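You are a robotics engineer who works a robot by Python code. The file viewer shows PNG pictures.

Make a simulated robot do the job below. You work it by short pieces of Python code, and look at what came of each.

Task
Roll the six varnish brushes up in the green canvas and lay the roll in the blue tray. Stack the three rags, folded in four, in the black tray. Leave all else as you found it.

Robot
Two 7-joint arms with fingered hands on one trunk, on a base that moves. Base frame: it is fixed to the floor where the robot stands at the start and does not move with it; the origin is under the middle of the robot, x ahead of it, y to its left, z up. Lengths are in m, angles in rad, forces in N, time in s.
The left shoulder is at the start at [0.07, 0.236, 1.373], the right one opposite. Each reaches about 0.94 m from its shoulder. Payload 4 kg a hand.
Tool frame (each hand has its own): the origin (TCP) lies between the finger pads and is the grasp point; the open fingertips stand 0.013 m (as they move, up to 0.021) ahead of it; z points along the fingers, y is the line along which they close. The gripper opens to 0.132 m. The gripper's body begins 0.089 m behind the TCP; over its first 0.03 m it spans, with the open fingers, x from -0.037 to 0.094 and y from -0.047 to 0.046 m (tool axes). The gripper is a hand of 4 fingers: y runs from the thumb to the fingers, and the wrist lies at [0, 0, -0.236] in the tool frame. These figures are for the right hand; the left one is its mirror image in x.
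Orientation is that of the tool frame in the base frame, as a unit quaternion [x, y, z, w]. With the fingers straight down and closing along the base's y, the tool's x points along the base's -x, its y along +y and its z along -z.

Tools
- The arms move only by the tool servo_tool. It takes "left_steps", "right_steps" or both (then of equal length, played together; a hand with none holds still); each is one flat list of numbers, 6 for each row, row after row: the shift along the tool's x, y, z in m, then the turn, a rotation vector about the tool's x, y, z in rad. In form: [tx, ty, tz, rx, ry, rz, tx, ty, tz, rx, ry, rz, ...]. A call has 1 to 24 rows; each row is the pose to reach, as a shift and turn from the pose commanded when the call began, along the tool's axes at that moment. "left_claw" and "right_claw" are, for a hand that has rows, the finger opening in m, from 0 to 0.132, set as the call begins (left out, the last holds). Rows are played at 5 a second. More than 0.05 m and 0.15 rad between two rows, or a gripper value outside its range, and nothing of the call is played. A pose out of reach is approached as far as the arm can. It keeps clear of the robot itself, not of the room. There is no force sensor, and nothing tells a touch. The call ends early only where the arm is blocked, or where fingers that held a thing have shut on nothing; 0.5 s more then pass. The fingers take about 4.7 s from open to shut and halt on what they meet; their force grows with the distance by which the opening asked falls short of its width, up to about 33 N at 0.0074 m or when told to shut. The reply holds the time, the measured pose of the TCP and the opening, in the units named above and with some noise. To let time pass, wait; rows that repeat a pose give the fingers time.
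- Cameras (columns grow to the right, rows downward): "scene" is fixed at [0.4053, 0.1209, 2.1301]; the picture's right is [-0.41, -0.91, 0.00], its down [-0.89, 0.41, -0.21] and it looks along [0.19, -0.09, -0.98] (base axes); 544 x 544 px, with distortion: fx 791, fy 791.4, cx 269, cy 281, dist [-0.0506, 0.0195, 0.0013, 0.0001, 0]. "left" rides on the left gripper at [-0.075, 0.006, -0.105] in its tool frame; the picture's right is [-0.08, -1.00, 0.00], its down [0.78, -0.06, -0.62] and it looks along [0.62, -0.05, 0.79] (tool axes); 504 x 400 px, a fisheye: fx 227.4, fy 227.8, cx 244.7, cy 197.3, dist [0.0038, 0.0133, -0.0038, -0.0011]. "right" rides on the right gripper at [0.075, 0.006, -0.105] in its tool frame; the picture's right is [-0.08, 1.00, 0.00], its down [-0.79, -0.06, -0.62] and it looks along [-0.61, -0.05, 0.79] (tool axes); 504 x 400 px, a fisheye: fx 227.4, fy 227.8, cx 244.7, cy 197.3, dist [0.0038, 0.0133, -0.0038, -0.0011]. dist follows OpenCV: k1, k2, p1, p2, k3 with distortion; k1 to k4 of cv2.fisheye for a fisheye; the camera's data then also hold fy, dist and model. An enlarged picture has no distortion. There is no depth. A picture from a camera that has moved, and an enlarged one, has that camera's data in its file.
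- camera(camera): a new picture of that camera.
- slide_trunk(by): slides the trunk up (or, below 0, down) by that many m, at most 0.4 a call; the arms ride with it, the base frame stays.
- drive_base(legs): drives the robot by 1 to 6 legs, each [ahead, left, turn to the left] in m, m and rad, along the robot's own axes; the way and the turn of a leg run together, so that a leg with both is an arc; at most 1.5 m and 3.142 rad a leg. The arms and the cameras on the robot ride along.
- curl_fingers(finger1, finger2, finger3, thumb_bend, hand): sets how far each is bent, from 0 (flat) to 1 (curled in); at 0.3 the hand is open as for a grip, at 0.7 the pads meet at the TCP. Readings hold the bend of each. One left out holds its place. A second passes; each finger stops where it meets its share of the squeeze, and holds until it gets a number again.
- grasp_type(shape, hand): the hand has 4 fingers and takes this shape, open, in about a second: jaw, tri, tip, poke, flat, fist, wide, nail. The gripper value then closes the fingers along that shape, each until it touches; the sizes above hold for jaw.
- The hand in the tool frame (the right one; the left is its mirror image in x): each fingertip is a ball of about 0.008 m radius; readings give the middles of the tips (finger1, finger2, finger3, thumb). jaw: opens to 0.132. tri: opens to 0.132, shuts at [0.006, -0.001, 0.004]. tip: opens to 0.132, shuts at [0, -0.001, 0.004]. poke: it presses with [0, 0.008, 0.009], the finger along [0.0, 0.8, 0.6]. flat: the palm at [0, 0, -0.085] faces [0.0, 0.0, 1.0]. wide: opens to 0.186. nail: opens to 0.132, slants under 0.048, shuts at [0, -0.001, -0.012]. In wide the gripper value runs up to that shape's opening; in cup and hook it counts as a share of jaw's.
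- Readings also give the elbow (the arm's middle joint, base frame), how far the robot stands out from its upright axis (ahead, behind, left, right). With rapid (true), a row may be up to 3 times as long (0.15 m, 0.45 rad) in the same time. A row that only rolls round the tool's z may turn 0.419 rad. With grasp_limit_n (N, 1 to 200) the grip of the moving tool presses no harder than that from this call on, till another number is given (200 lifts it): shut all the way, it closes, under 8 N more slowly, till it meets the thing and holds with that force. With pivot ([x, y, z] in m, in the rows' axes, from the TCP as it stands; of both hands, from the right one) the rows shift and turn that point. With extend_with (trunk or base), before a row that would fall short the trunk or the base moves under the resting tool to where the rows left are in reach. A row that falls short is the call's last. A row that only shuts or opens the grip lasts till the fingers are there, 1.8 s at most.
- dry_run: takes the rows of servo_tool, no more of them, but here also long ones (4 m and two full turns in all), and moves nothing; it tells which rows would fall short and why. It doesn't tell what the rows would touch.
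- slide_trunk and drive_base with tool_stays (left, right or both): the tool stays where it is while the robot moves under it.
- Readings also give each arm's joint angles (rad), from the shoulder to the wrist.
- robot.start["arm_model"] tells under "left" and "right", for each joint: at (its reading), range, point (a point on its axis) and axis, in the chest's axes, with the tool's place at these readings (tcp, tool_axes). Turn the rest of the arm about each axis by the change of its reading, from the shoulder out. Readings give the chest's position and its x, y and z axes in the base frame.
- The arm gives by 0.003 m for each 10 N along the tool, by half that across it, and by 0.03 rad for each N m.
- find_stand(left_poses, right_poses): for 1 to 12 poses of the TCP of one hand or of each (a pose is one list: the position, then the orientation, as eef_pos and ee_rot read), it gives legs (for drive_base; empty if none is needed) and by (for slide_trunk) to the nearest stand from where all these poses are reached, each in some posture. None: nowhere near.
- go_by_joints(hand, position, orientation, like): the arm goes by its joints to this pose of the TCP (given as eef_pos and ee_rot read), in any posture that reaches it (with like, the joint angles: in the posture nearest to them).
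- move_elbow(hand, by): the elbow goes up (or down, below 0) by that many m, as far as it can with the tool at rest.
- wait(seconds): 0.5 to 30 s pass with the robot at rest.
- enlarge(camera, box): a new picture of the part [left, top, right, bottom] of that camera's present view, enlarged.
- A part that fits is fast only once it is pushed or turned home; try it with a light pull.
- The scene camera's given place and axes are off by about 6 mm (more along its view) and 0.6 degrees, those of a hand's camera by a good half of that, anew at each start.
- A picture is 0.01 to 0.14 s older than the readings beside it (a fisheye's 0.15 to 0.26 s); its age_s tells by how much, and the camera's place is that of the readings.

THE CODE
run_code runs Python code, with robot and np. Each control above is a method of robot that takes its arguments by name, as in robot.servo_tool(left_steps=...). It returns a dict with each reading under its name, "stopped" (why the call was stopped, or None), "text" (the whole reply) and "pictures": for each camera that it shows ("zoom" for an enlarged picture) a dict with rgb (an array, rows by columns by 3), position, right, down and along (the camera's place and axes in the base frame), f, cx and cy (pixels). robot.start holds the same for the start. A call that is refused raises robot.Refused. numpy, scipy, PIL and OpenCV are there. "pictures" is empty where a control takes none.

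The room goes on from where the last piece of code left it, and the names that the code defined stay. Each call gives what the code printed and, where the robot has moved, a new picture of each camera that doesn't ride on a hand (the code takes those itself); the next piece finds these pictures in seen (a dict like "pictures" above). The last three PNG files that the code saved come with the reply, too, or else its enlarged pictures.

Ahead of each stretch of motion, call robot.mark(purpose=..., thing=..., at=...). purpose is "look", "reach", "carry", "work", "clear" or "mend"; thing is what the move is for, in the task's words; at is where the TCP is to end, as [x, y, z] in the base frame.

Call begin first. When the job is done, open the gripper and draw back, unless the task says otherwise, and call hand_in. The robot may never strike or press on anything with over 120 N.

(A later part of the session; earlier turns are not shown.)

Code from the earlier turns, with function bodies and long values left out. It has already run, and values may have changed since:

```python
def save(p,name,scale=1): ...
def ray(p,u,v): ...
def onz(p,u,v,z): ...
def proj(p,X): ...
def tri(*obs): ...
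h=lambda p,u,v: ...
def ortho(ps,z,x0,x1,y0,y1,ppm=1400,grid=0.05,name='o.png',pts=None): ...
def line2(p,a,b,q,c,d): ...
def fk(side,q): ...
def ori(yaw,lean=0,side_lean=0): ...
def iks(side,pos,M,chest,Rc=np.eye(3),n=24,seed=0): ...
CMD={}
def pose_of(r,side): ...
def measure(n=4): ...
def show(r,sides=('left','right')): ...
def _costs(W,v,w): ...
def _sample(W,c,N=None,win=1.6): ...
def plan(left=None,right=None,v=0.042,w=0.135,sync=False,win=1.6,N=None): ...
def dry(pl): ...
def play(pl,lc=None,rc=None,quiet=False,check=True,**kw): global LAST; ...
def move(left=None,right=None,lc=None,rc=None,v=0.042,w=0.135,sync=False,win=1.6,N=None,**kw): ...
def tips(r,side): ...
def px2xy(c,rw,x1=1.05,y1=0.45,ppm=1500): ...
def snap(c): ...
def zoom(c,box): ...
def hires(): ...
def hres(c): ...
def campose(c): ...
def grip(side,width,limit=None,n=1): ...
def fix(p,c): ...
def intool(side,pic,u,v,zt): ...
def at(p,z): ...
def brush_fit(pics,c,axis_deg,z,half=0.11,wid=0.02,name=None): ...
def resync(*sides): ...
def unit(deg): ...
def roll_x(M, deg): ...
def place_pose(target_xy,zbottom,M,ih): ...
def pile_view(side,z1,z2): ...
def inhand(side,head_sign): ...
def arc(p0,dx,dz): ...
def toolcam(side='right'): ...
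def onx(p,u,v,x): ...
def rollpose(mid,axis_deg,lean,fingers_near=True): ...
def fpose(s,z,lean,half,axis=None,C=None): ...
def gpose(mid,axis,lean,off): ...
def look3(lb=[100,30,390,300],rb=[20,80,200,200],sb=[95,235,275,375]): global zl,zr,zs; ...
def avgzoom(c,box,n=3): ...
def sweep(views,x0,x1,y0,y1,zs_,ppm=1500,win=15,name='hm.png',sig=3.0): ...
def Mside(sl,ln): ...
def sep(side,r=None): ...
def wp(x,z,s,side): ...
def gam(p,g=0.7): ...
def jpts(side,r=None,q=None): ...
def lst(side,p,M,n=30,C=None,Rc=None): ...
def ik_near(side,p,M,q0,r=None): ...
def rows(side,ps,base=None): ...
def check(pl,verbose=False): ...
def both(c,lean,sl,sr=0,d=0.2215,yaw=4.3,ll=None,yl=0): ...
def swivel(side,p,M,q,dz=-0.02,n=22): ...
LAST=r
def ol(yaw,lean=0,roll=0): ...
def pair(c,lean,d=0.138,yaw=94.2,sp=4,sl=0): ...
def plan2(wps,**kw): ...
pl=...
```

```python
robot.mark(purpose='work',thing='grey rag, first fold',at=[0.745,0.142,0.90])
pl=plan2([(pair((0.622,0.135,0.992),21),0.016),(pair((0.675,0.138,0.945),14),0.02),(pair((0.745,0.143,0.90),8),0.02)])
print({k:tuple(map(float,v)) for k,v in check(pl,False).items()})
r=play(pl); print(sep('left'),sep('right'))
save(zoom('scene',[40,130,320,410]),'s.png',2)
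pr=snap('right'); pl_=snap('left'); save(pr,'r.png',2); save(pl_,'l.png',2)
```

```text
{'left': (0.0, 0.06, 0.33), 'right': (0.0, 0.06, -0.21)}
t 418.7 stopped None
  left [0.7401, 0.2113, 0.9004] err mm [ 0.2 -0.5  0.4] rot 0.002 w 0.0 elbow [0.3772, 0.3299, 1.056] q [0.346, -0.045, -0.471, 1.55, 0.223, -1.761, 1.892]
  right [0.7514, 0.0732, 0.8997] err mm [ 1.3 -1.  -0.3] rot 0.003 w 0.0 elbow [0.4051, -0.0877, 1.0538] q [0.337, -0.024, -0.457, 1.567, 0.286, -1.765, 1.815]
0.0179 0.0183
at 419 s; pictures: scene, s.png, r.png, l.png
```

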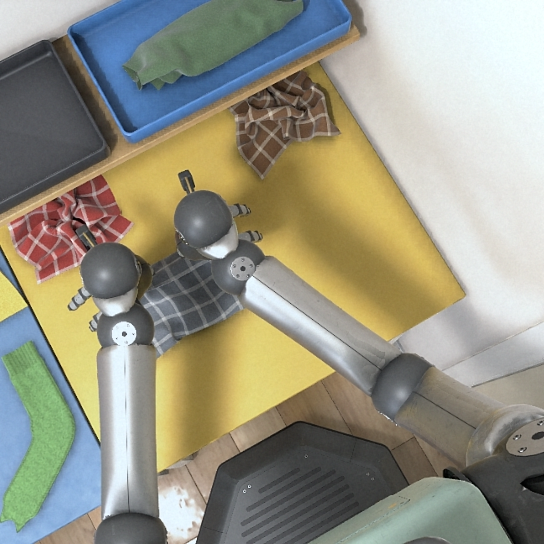

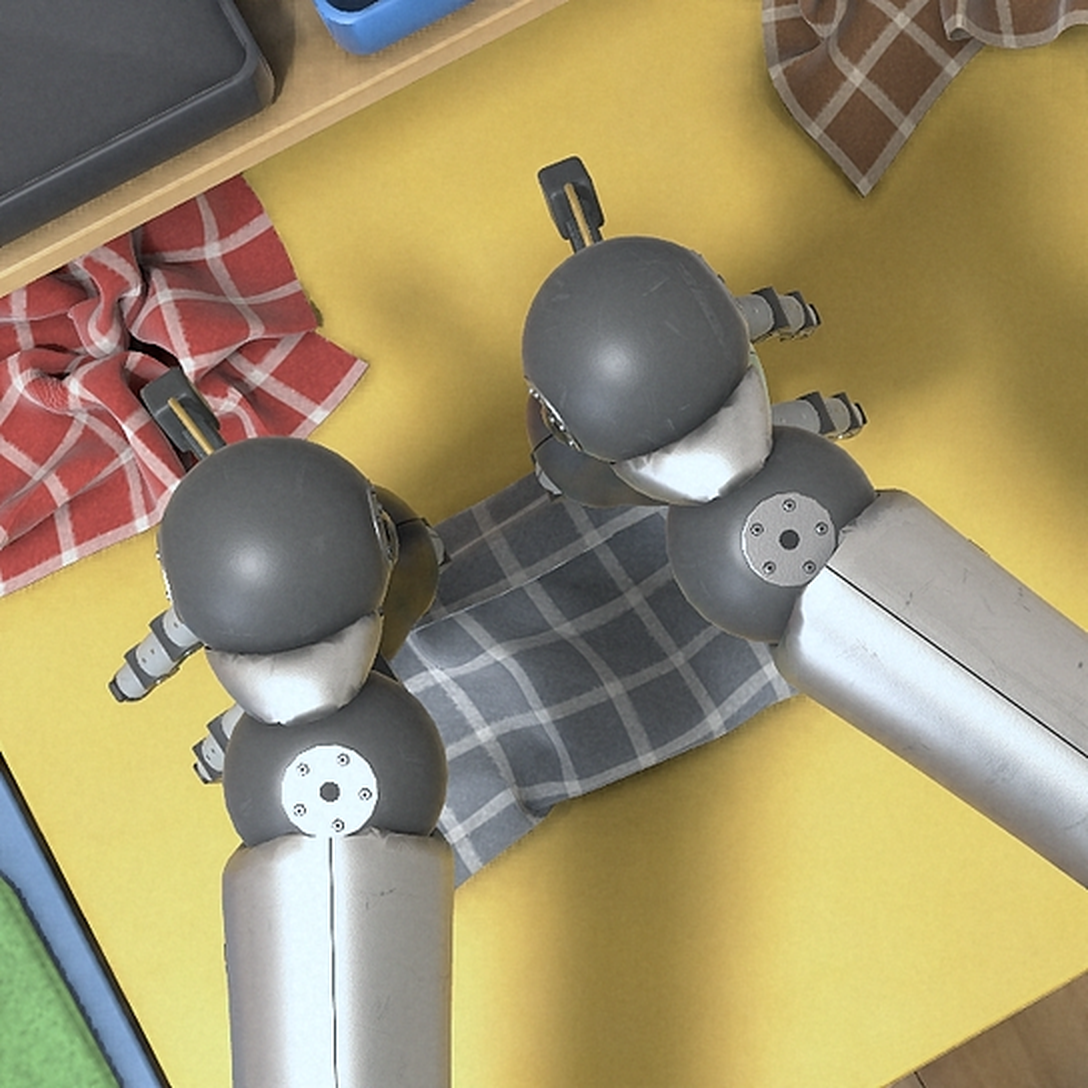

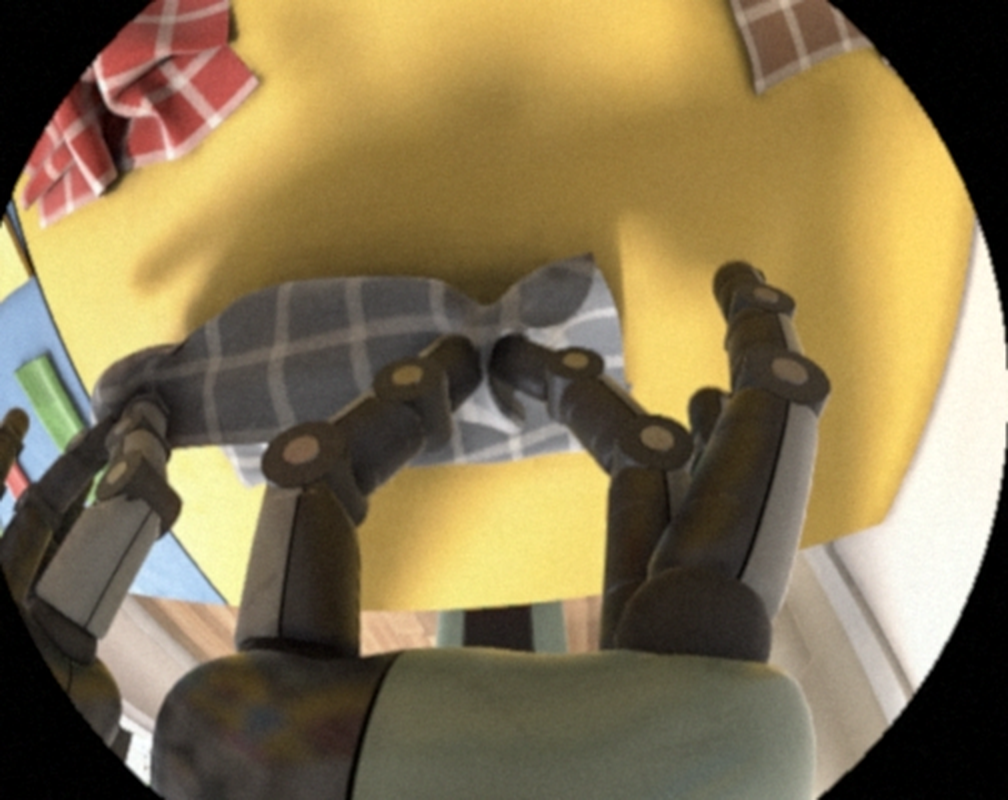

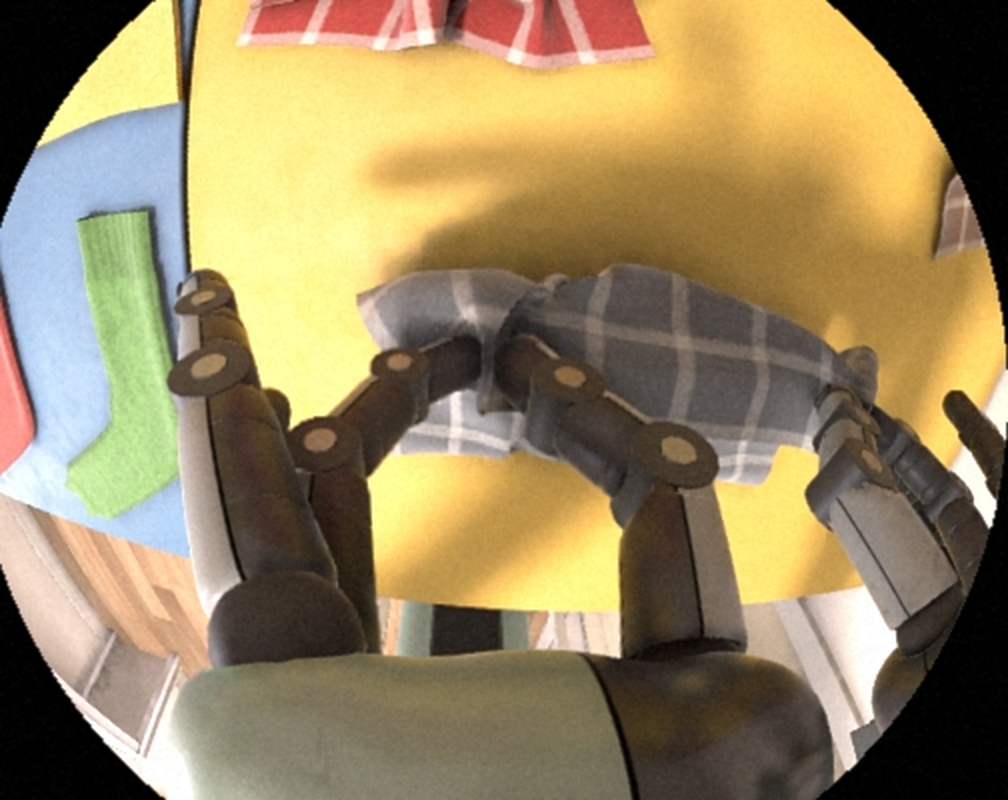

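```python
z=avgzoom('scene',[120,240,270,390],3)
ortho([snap('scene'),z],0.802,0.60,0.80,0.0,0.28,ppm=3800,grid=0.02,name='o.png')
zl=avgzoom('left',[180,170,400,270],2); save(zl,'l.png',2)
zr=avgzoom('right',[100,170,330,270],2); save(zr,'r.png',2)
```

```text
at 419 s; pictures: o.png, l.png, r.png
```

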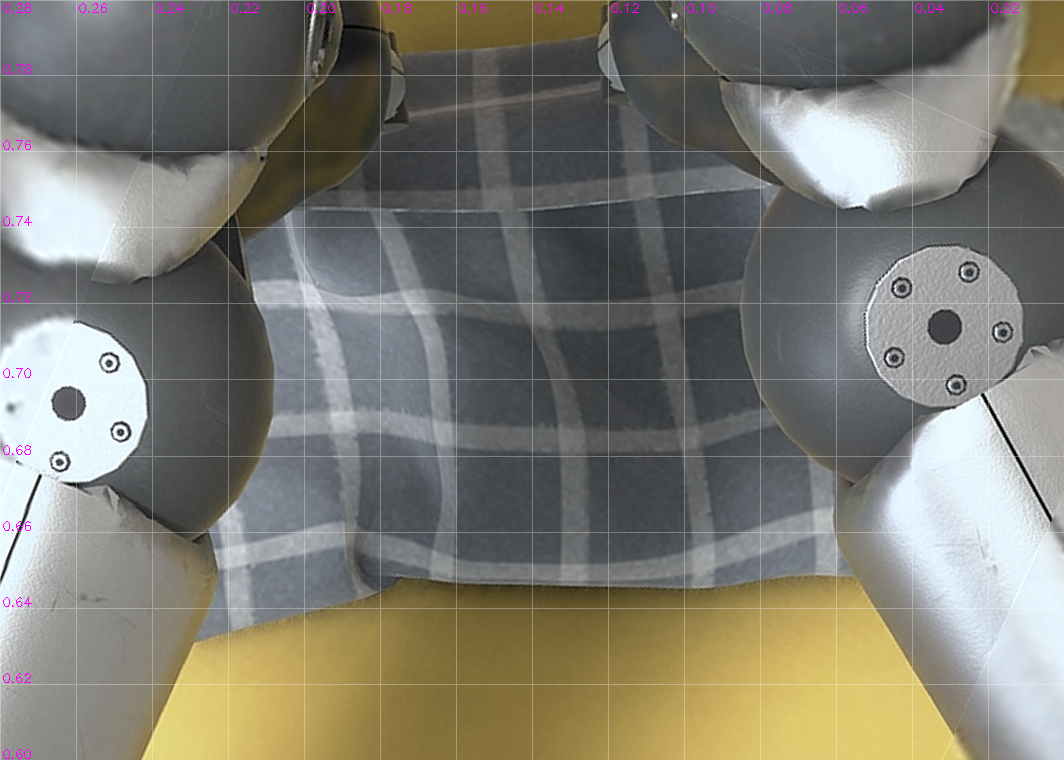

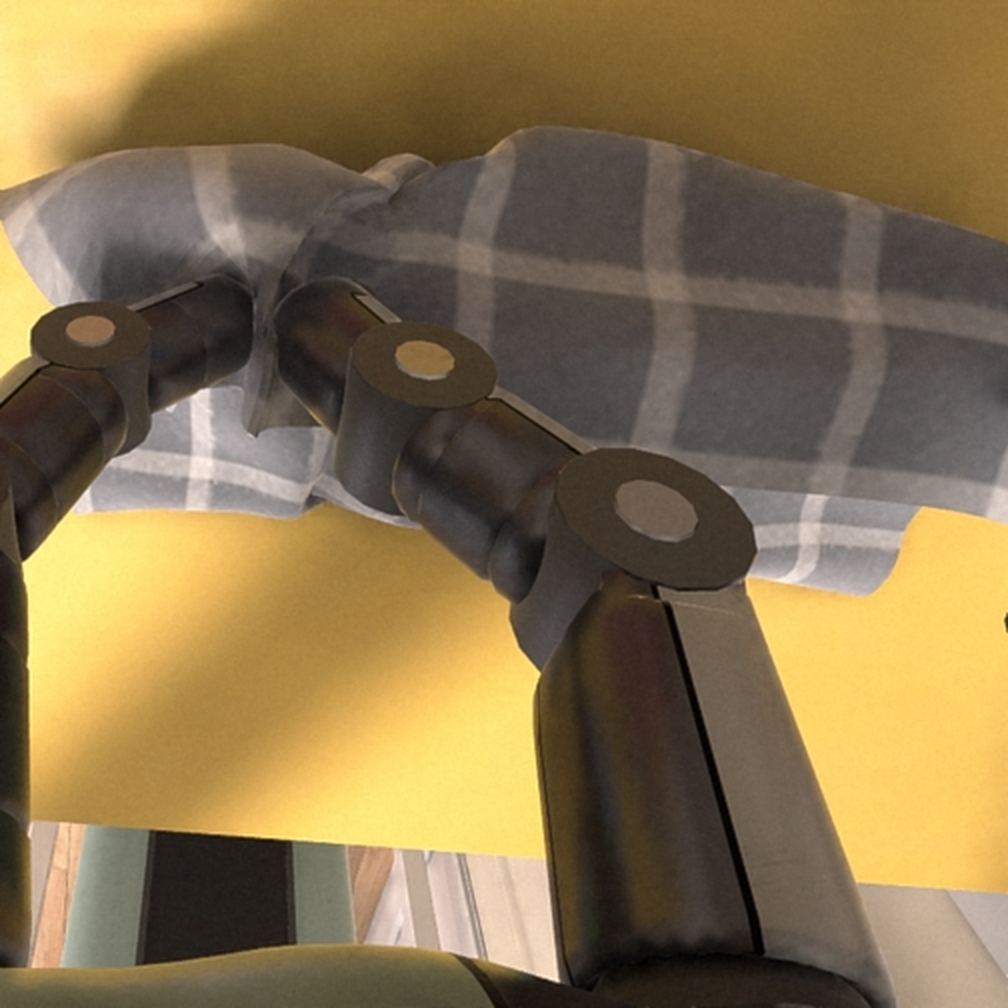

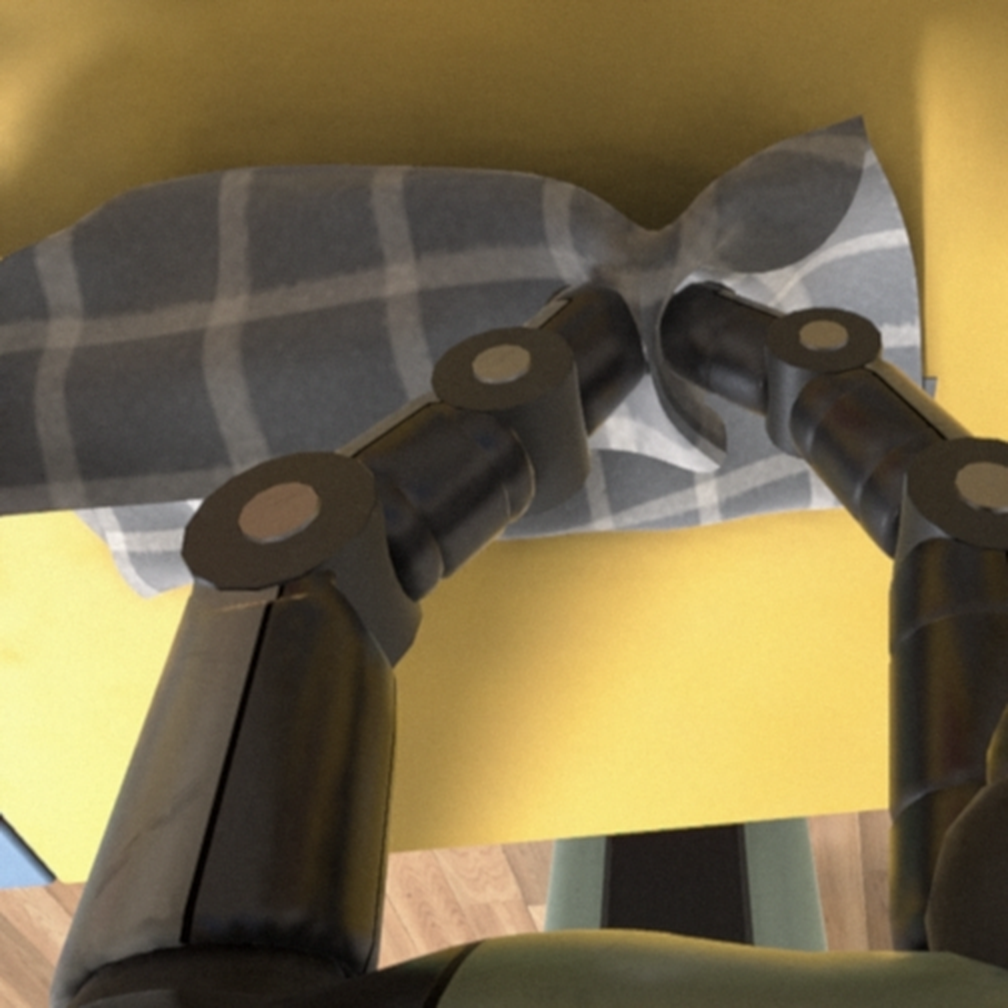

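```python
robot.mark(purpose='mend',thing='grey rag, free the tucked edge',at=[0.752,0.138,0.962])
pl=plan2([(pair((0.752,0.138,0.962),14),0.014)])
print({k:tuple(map(float,v)) for k,v in check(pl,False).items()})
r=play(pl); print(sep('left'),sep('right'))
z=avgzoom('scene',[120,240,270,390],3)
ortho([snap('scene'),z],0.802,0.60,0.80,0.0,0.28,ppm=3800,grid=0.02,name='o.png')
zl=avgzoom('left',[160,110,400,270],2); save(zl,'l.png',2)
zr=avgzoom('right',[100,110,340,270],2); save(zr,'r.png',2)
```

```text
{'left': (0.0, 0.18, 0.33), 'right': (0.0, 0.17, -0.11)}
t 420.5 stopped None
  left [0.7472, 0.207, 0.9614] err mm [ 0.3  0.2 -0.6] rot 0.004 w 0.0 elbow [0.389, 0.3459, 1.061] q [0.389, 0.003, -0.546, 1.696, 0.244, -1.834, 1.944]
  right [0.7582, 0.0677, 0.9611] err mm [ 1.1 -1.5 -0.9] rot 0.002 w 0.0 elbow [0.416, -0.108, 1.0579] q [0.368, 0.04, -0.51, 1.733, 0.298, -1.84, 1.854]
0.0179 0.0183
at 421 s; pictures: scene, o.png, l.png, r.png
```

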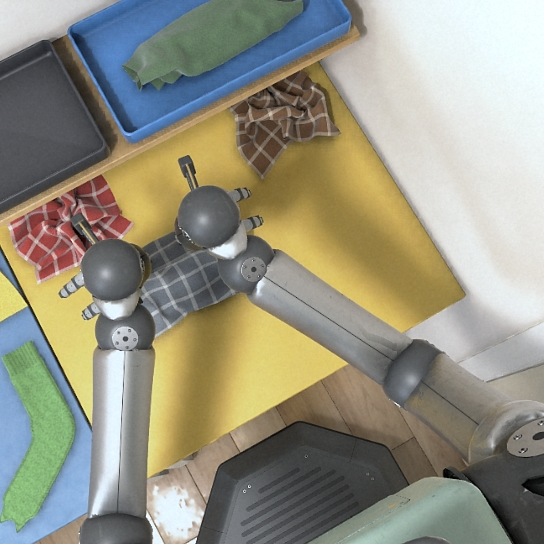

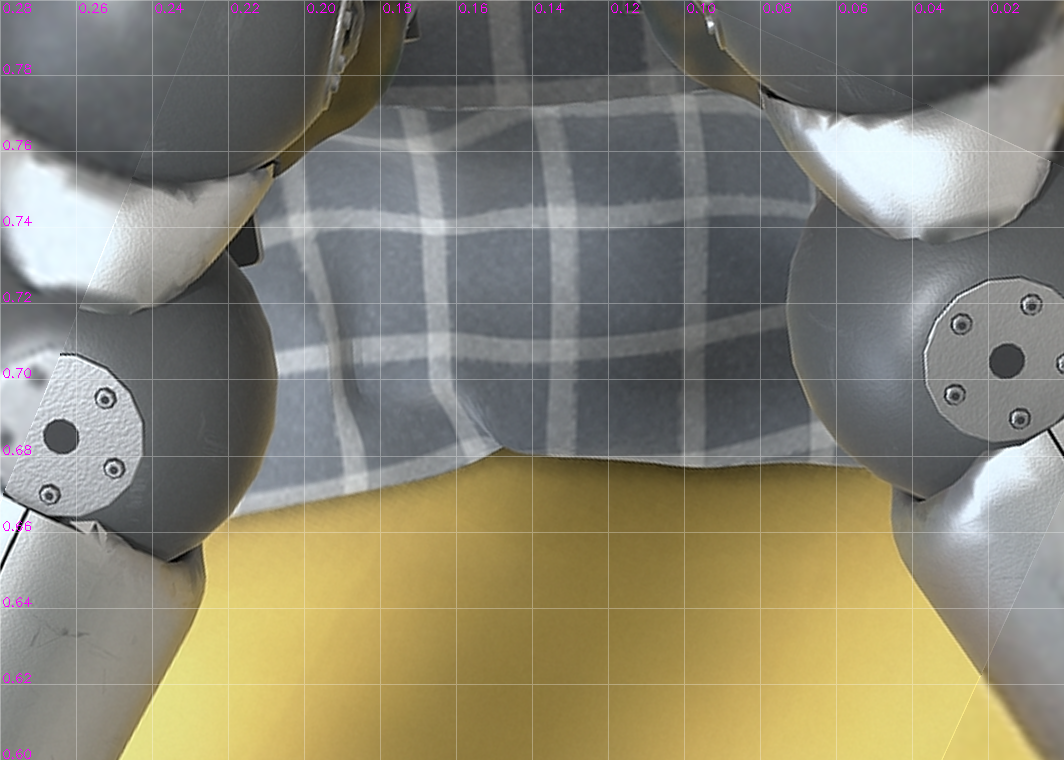

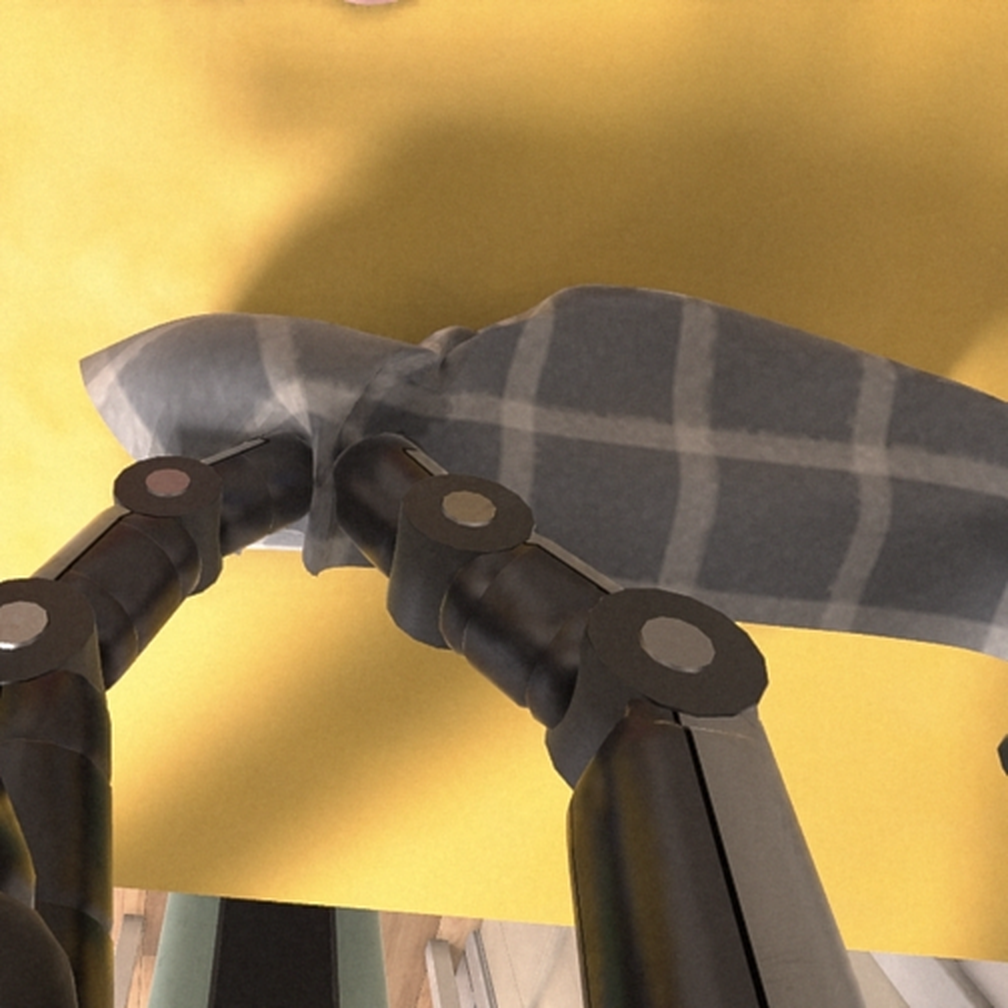

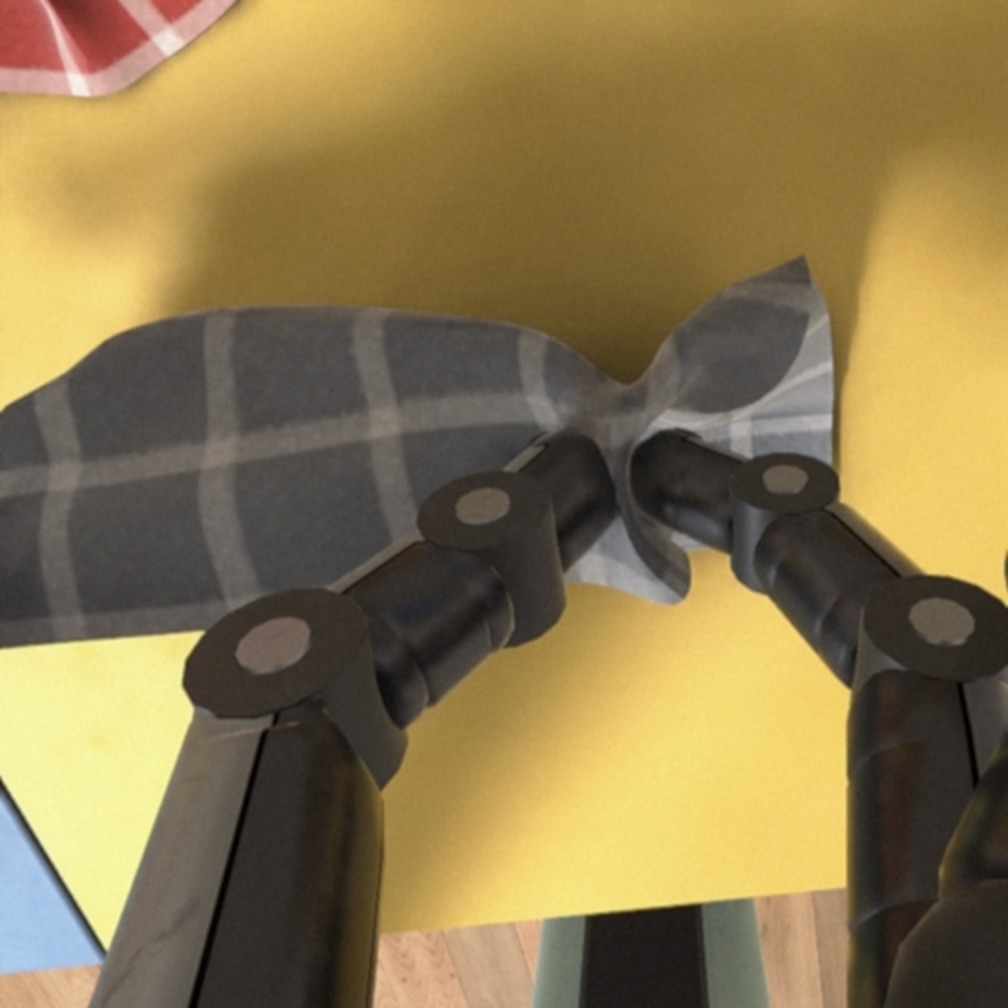

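```python
robot.mark(purpose='mend',thing='grey rag, free the tucked edge',at=[0.752,0.128,1.008])
pl=plan2([(pair((0.752,0.128,1.008),19),0.012)])
print({k:tuple(map(float,v)) for k,v in check(pl,False).items()})
r=play(pl); print(sep('left'),sep('right'))
z=avgzoom('scene',[120,220,270,370],3)
ortho([snap('scene'),z],0.802,0.62,0.82,0.0,0.28,ppm=3800,grid=0.02,name='o.png')
zl=avgzoom('left',[160,110,400,270],2); save(zl,'l.png',2)
zr=avgzoom('right',[100,110,340,270],2); save(zr,'r.png',2)
```

```text
{'left': (0.0, 0.13, 0.35), 'right': (0.0, 0.12, -0.12)}
t 422.6 stopped None
  left [0.7472, 0.1965, 1.0079] err mm [ 0.3 -0.3 -0.1] rot 0.005 w 0.0 elbow [0.401, 0.3579, 1.0679] q [0.436, 0.042, -0.621, 1.803, 0.253, -1.885, 2.014]
  right [0.7582, 0.0581, 1.0068] err mm [ 1.1 -1.1 -1.2] rot 0.004 w 0.0 elbow [0.424, -0.1261, 1.061] q [0.391, 0.098, -0.538, 1.862, 0.3, -1.89, 1.887]
0.0179 0.0183
at 425 s; pictures: scene, o.png, l.png, r.png
```

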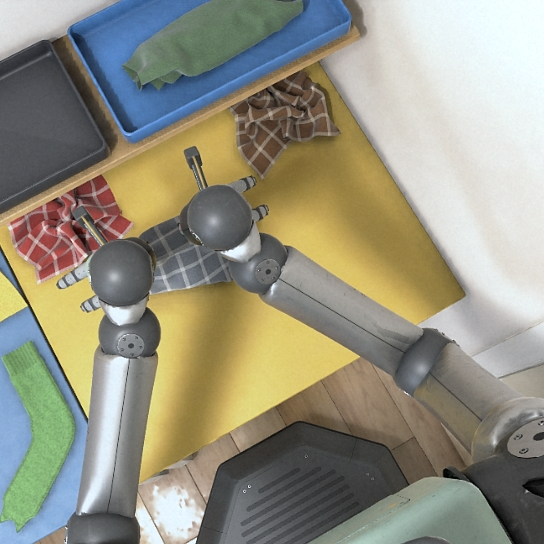

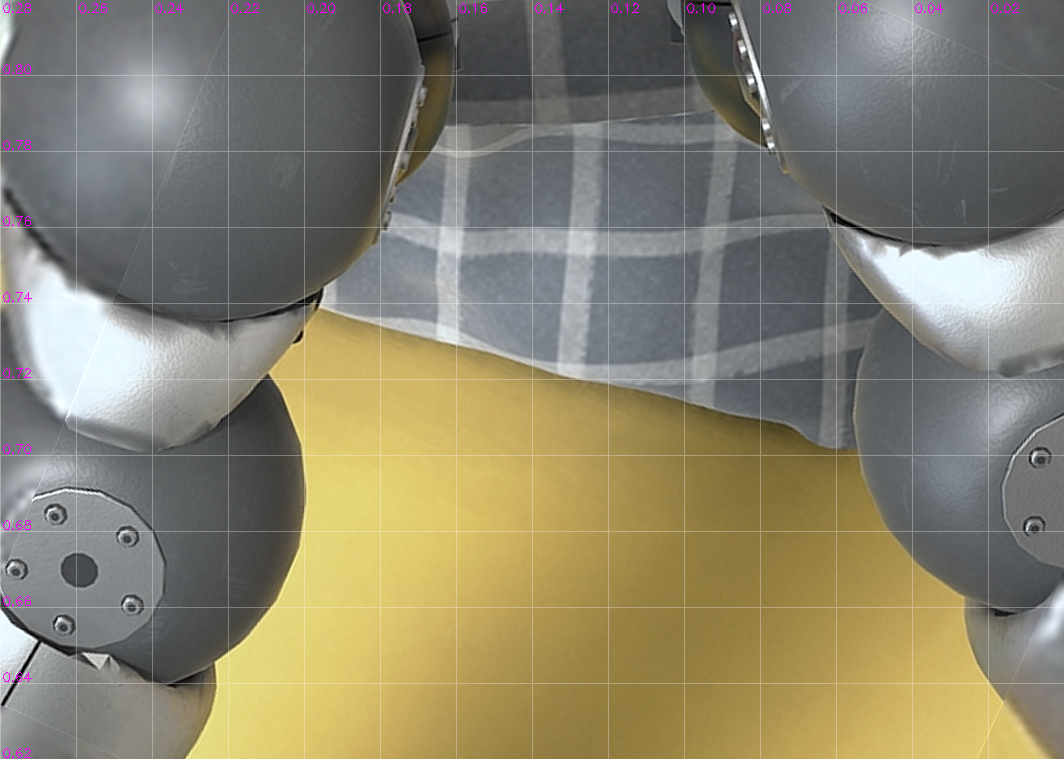

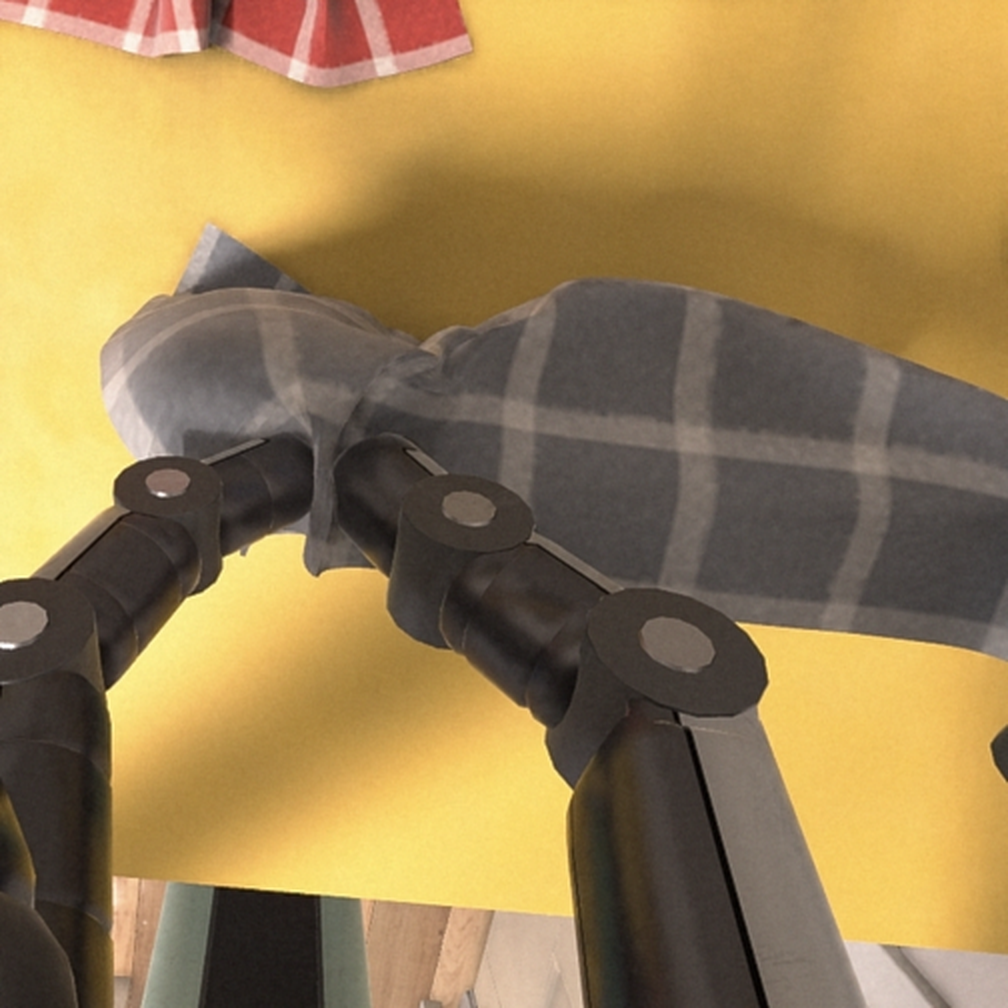

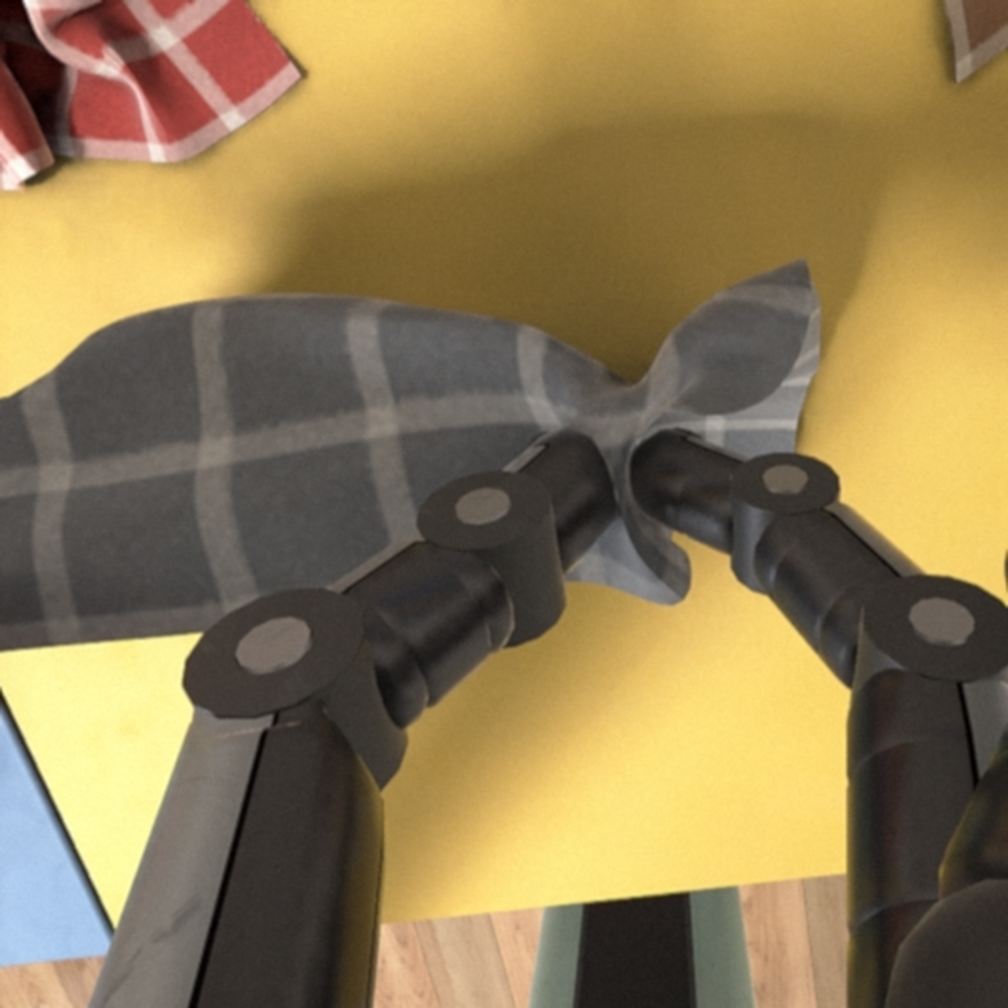

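```python
def trunk(by):
    global LAST
    z0=LAST['chest position'][2]
    r=robot.slide_trunk(by=by); LAST=r
    dz=r['chest position'][2]-z0
    for s in CMD: CMD[s]=(CMD[s][0]+np.array([0,0,by]),CMD[s][1])
    print('dz',round(dz,4),r['stopped']); show(r,('left','right')); return r
pl=plan2([(pair((0.66,0.15,1.0),23),0.03),(pair((0.585,0.165,0.99),26),0.03)])
print({k:tuple(map(float,v)) for k,v in check(pl,False).items()}, dry(pl)[:50])
print([k for k in LAST if k not in('text','pictures')])
```

```text
{'left': (0.0, 0.11, 0.36), 'right': (0.0, 0.11, -0.22)} every row is in reach
left fingertips at the last 
['stopped', 'clock', 'left_eef_pos', 'left_ee_rot', 'left_width', 'left_shape', 'left_bend', 'left_fingertips', 'left_joint angles', 'left_elbow', 'right_eef_pos', 'right_ee_rot', 'right_width', 'right_shape', 'right_bend', 'right_fingertips', 'right_joint angles', 'right_elbow', "left joints allow a turn about the tool's z of", "right joints allow a turn about the tool's z of", 'trunk travel left (down, up)', 'robot x, y, heading', 'stands out', 'chest position', 'chest axes']
at 427 s; pictures: scene
```

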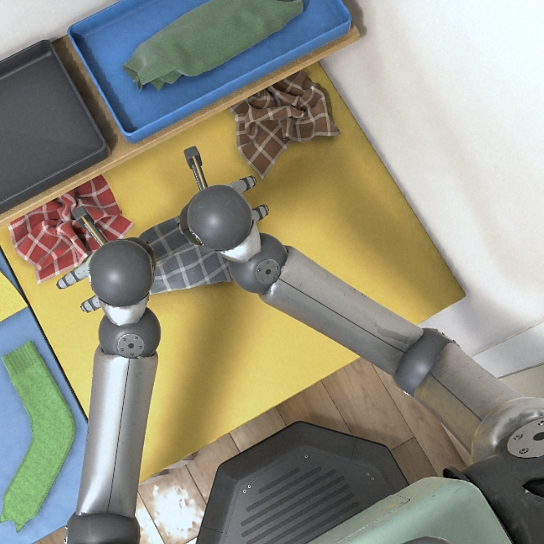

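```python
robot.mark(purpose='mend',thing='grey rag, lift it clear of the table',at=[0.585,0.165,1.075])
r=play(pl); r=trunk(0.085); print(sep('left'),sep('right'))
save(zoom('scene',[40,170,320,450]),'s.png',2)
zl=avgzoom('left',[140,70,400,270],2); save(zl,'l.png',2)
zr=avgzoom('right',[90,70,350,270],2); save(zr,'r.png',2)
```

```text
t 429.7 stopped None
  left [0.58, 0.233, 0.9892] err mm [ 0.1 -0.8 -0.8] rot 0.003 w 0.0 elbow [0.2972, 0.4961, 1.0619] q [0.18, 0.489, -0.902, 2.367, 0.176, -1.847, 2.456]
  right [0.5914, 0.0957, 0.9894] err mm [ 1.3 -0.5 -0.6] rot 0.003 w 0.0 elbow [0.3931, -0.2221, 1.064] q [0.325, 0.403, -1.066, 2.283, 0.185, -1.901, 2.567]
dz 0.0851 None
t 431.3 stopped None
  left [0.5799, 0.2333, 1.0741] err mm [-0.  -0.5 -0.9] rot 0.005 w 0.0 elbow [0.2959, 0.4962, 1.1469] q [0.178, 0.489, -0.902, 2.367, 0.175, -1.848, 2.456]
  right [0.5912, 0.0958, 1.0736] err mm [ 1.1 -0.4 -1.4] rot 0.004 w 0.0 elbow [0.3931, -0.2229, 1.1479] q [0.321, 0.403, -1.065, 2.281, 0.185, -1.899, 2.566]
0.0179 0.0179
at 433 s; pictures: scene, s.png, l.png, r.png
```

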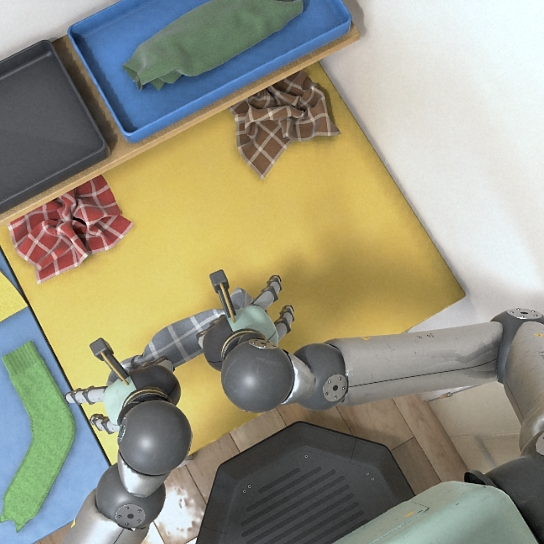

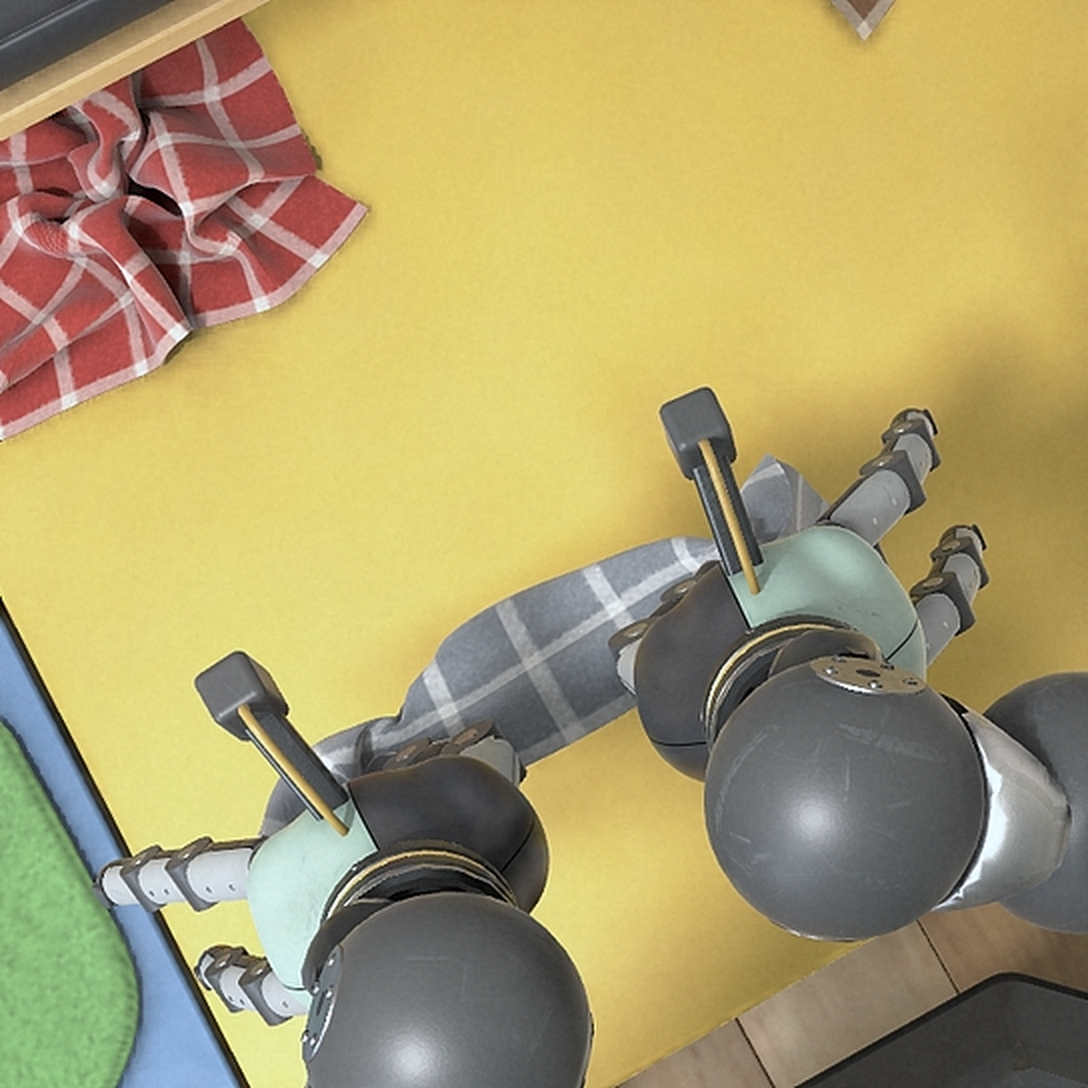

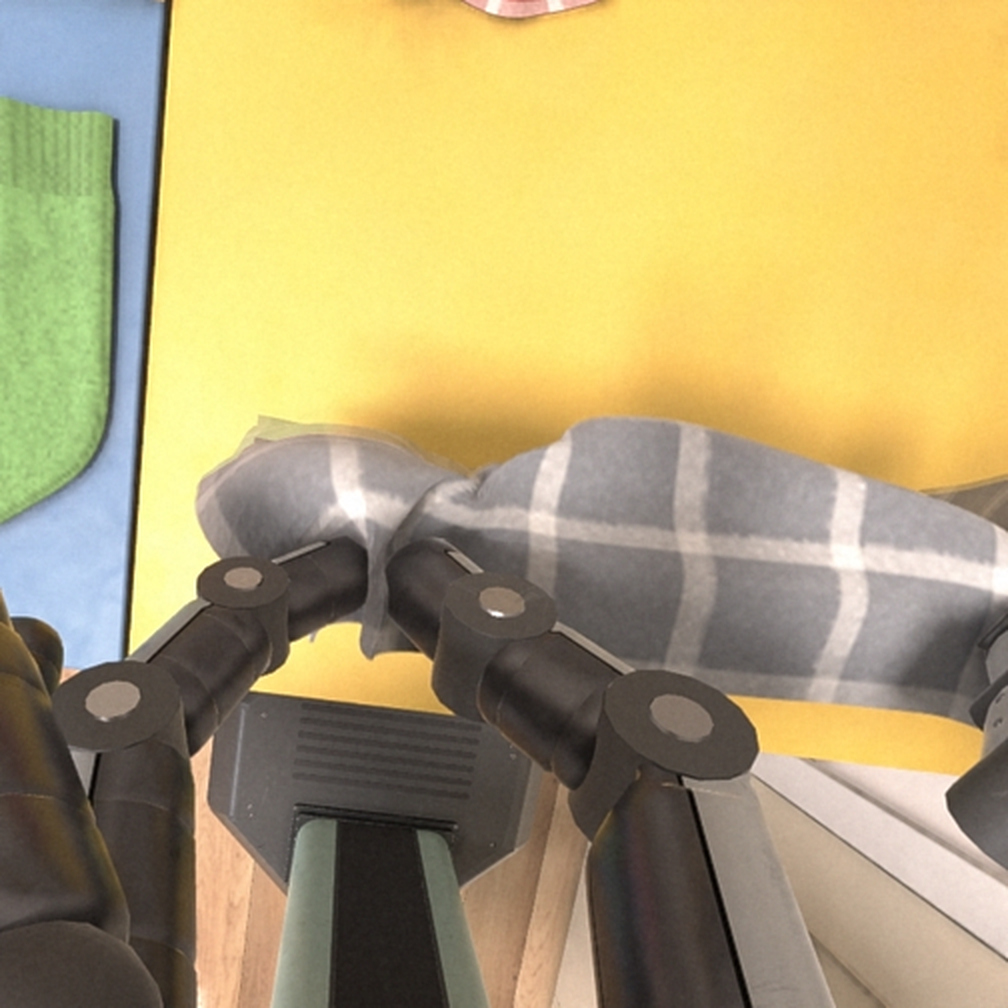

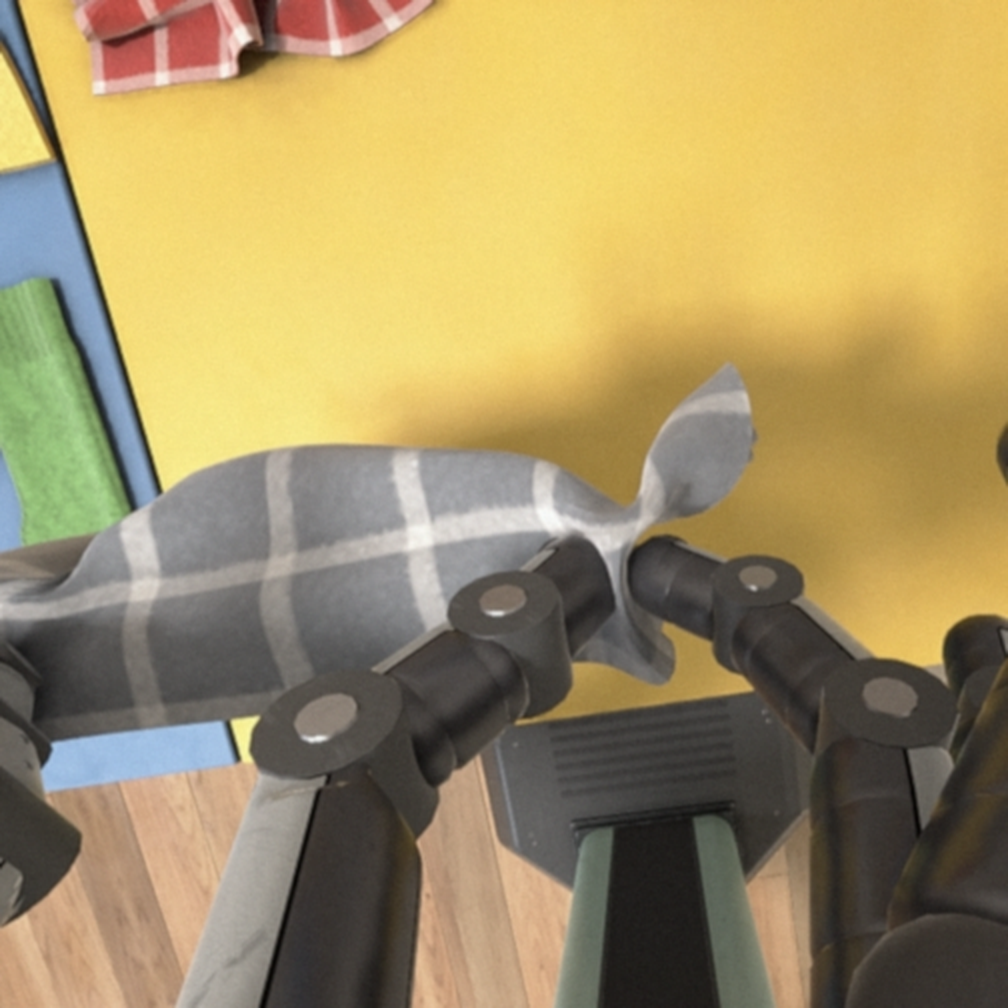

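```python
robot.mark(purpose='work',thing='grey rag, first fold',at=[0.745,0.176,0.925])
pl=plan2([(pair((0.592,0.165,1.05),22),0.02),(pair((0.665,0.170,1.015),14),0.028),(pair((0.715,0.174,0.965),9),0.024),(pair((0.745,0.176,0.925),6),0.02)])
print({k:tuple(map(float,v)) for k,v in check(pl,False).items()})
r=play(pl); print(sep('left'),sep('right'))
z=avgzoom('scene',[100,240,270,410],3)
ortho([snap('scene'),z],0.802,0.58,0.80,0.02,0.33,ppm=3400,grid=0.02,name='o.png')
zl=avgzoom('left',[160,110,400,270],2); save(zl,'l.png',2)
zr=avgzoom('right',[100,110,340,270],2); save(zr,'r.png',2)
```

```text
{'left': (0.0, 0.17, 0.33), 'right': (0.0, 0.12, -0.22)}
t 436.4 stopped None
  left [0.7395, 0.244, 0.9245] err mm [-0.4 -0.8 -0.5] rot 0.002 w 0.0 elbow [0.365, 0.3281, 1.1358] q [0.305, -0.056, -0.377, 1.422, 0.258, -1.63, 1.763]
  right [0.7508, 0.1061, 0.9245] err mm [ 0.7 -1.1 -0.5] rot 0.004 w 0.0 elbow [0.405, -0.061, 1.143] q [0.346, -0.103, -0.452, 1.351, 0.25, -1.613, 1.854]
0.0179 0.0183
at 436 s; pictures: scene, o.png, l.png, r.png
```

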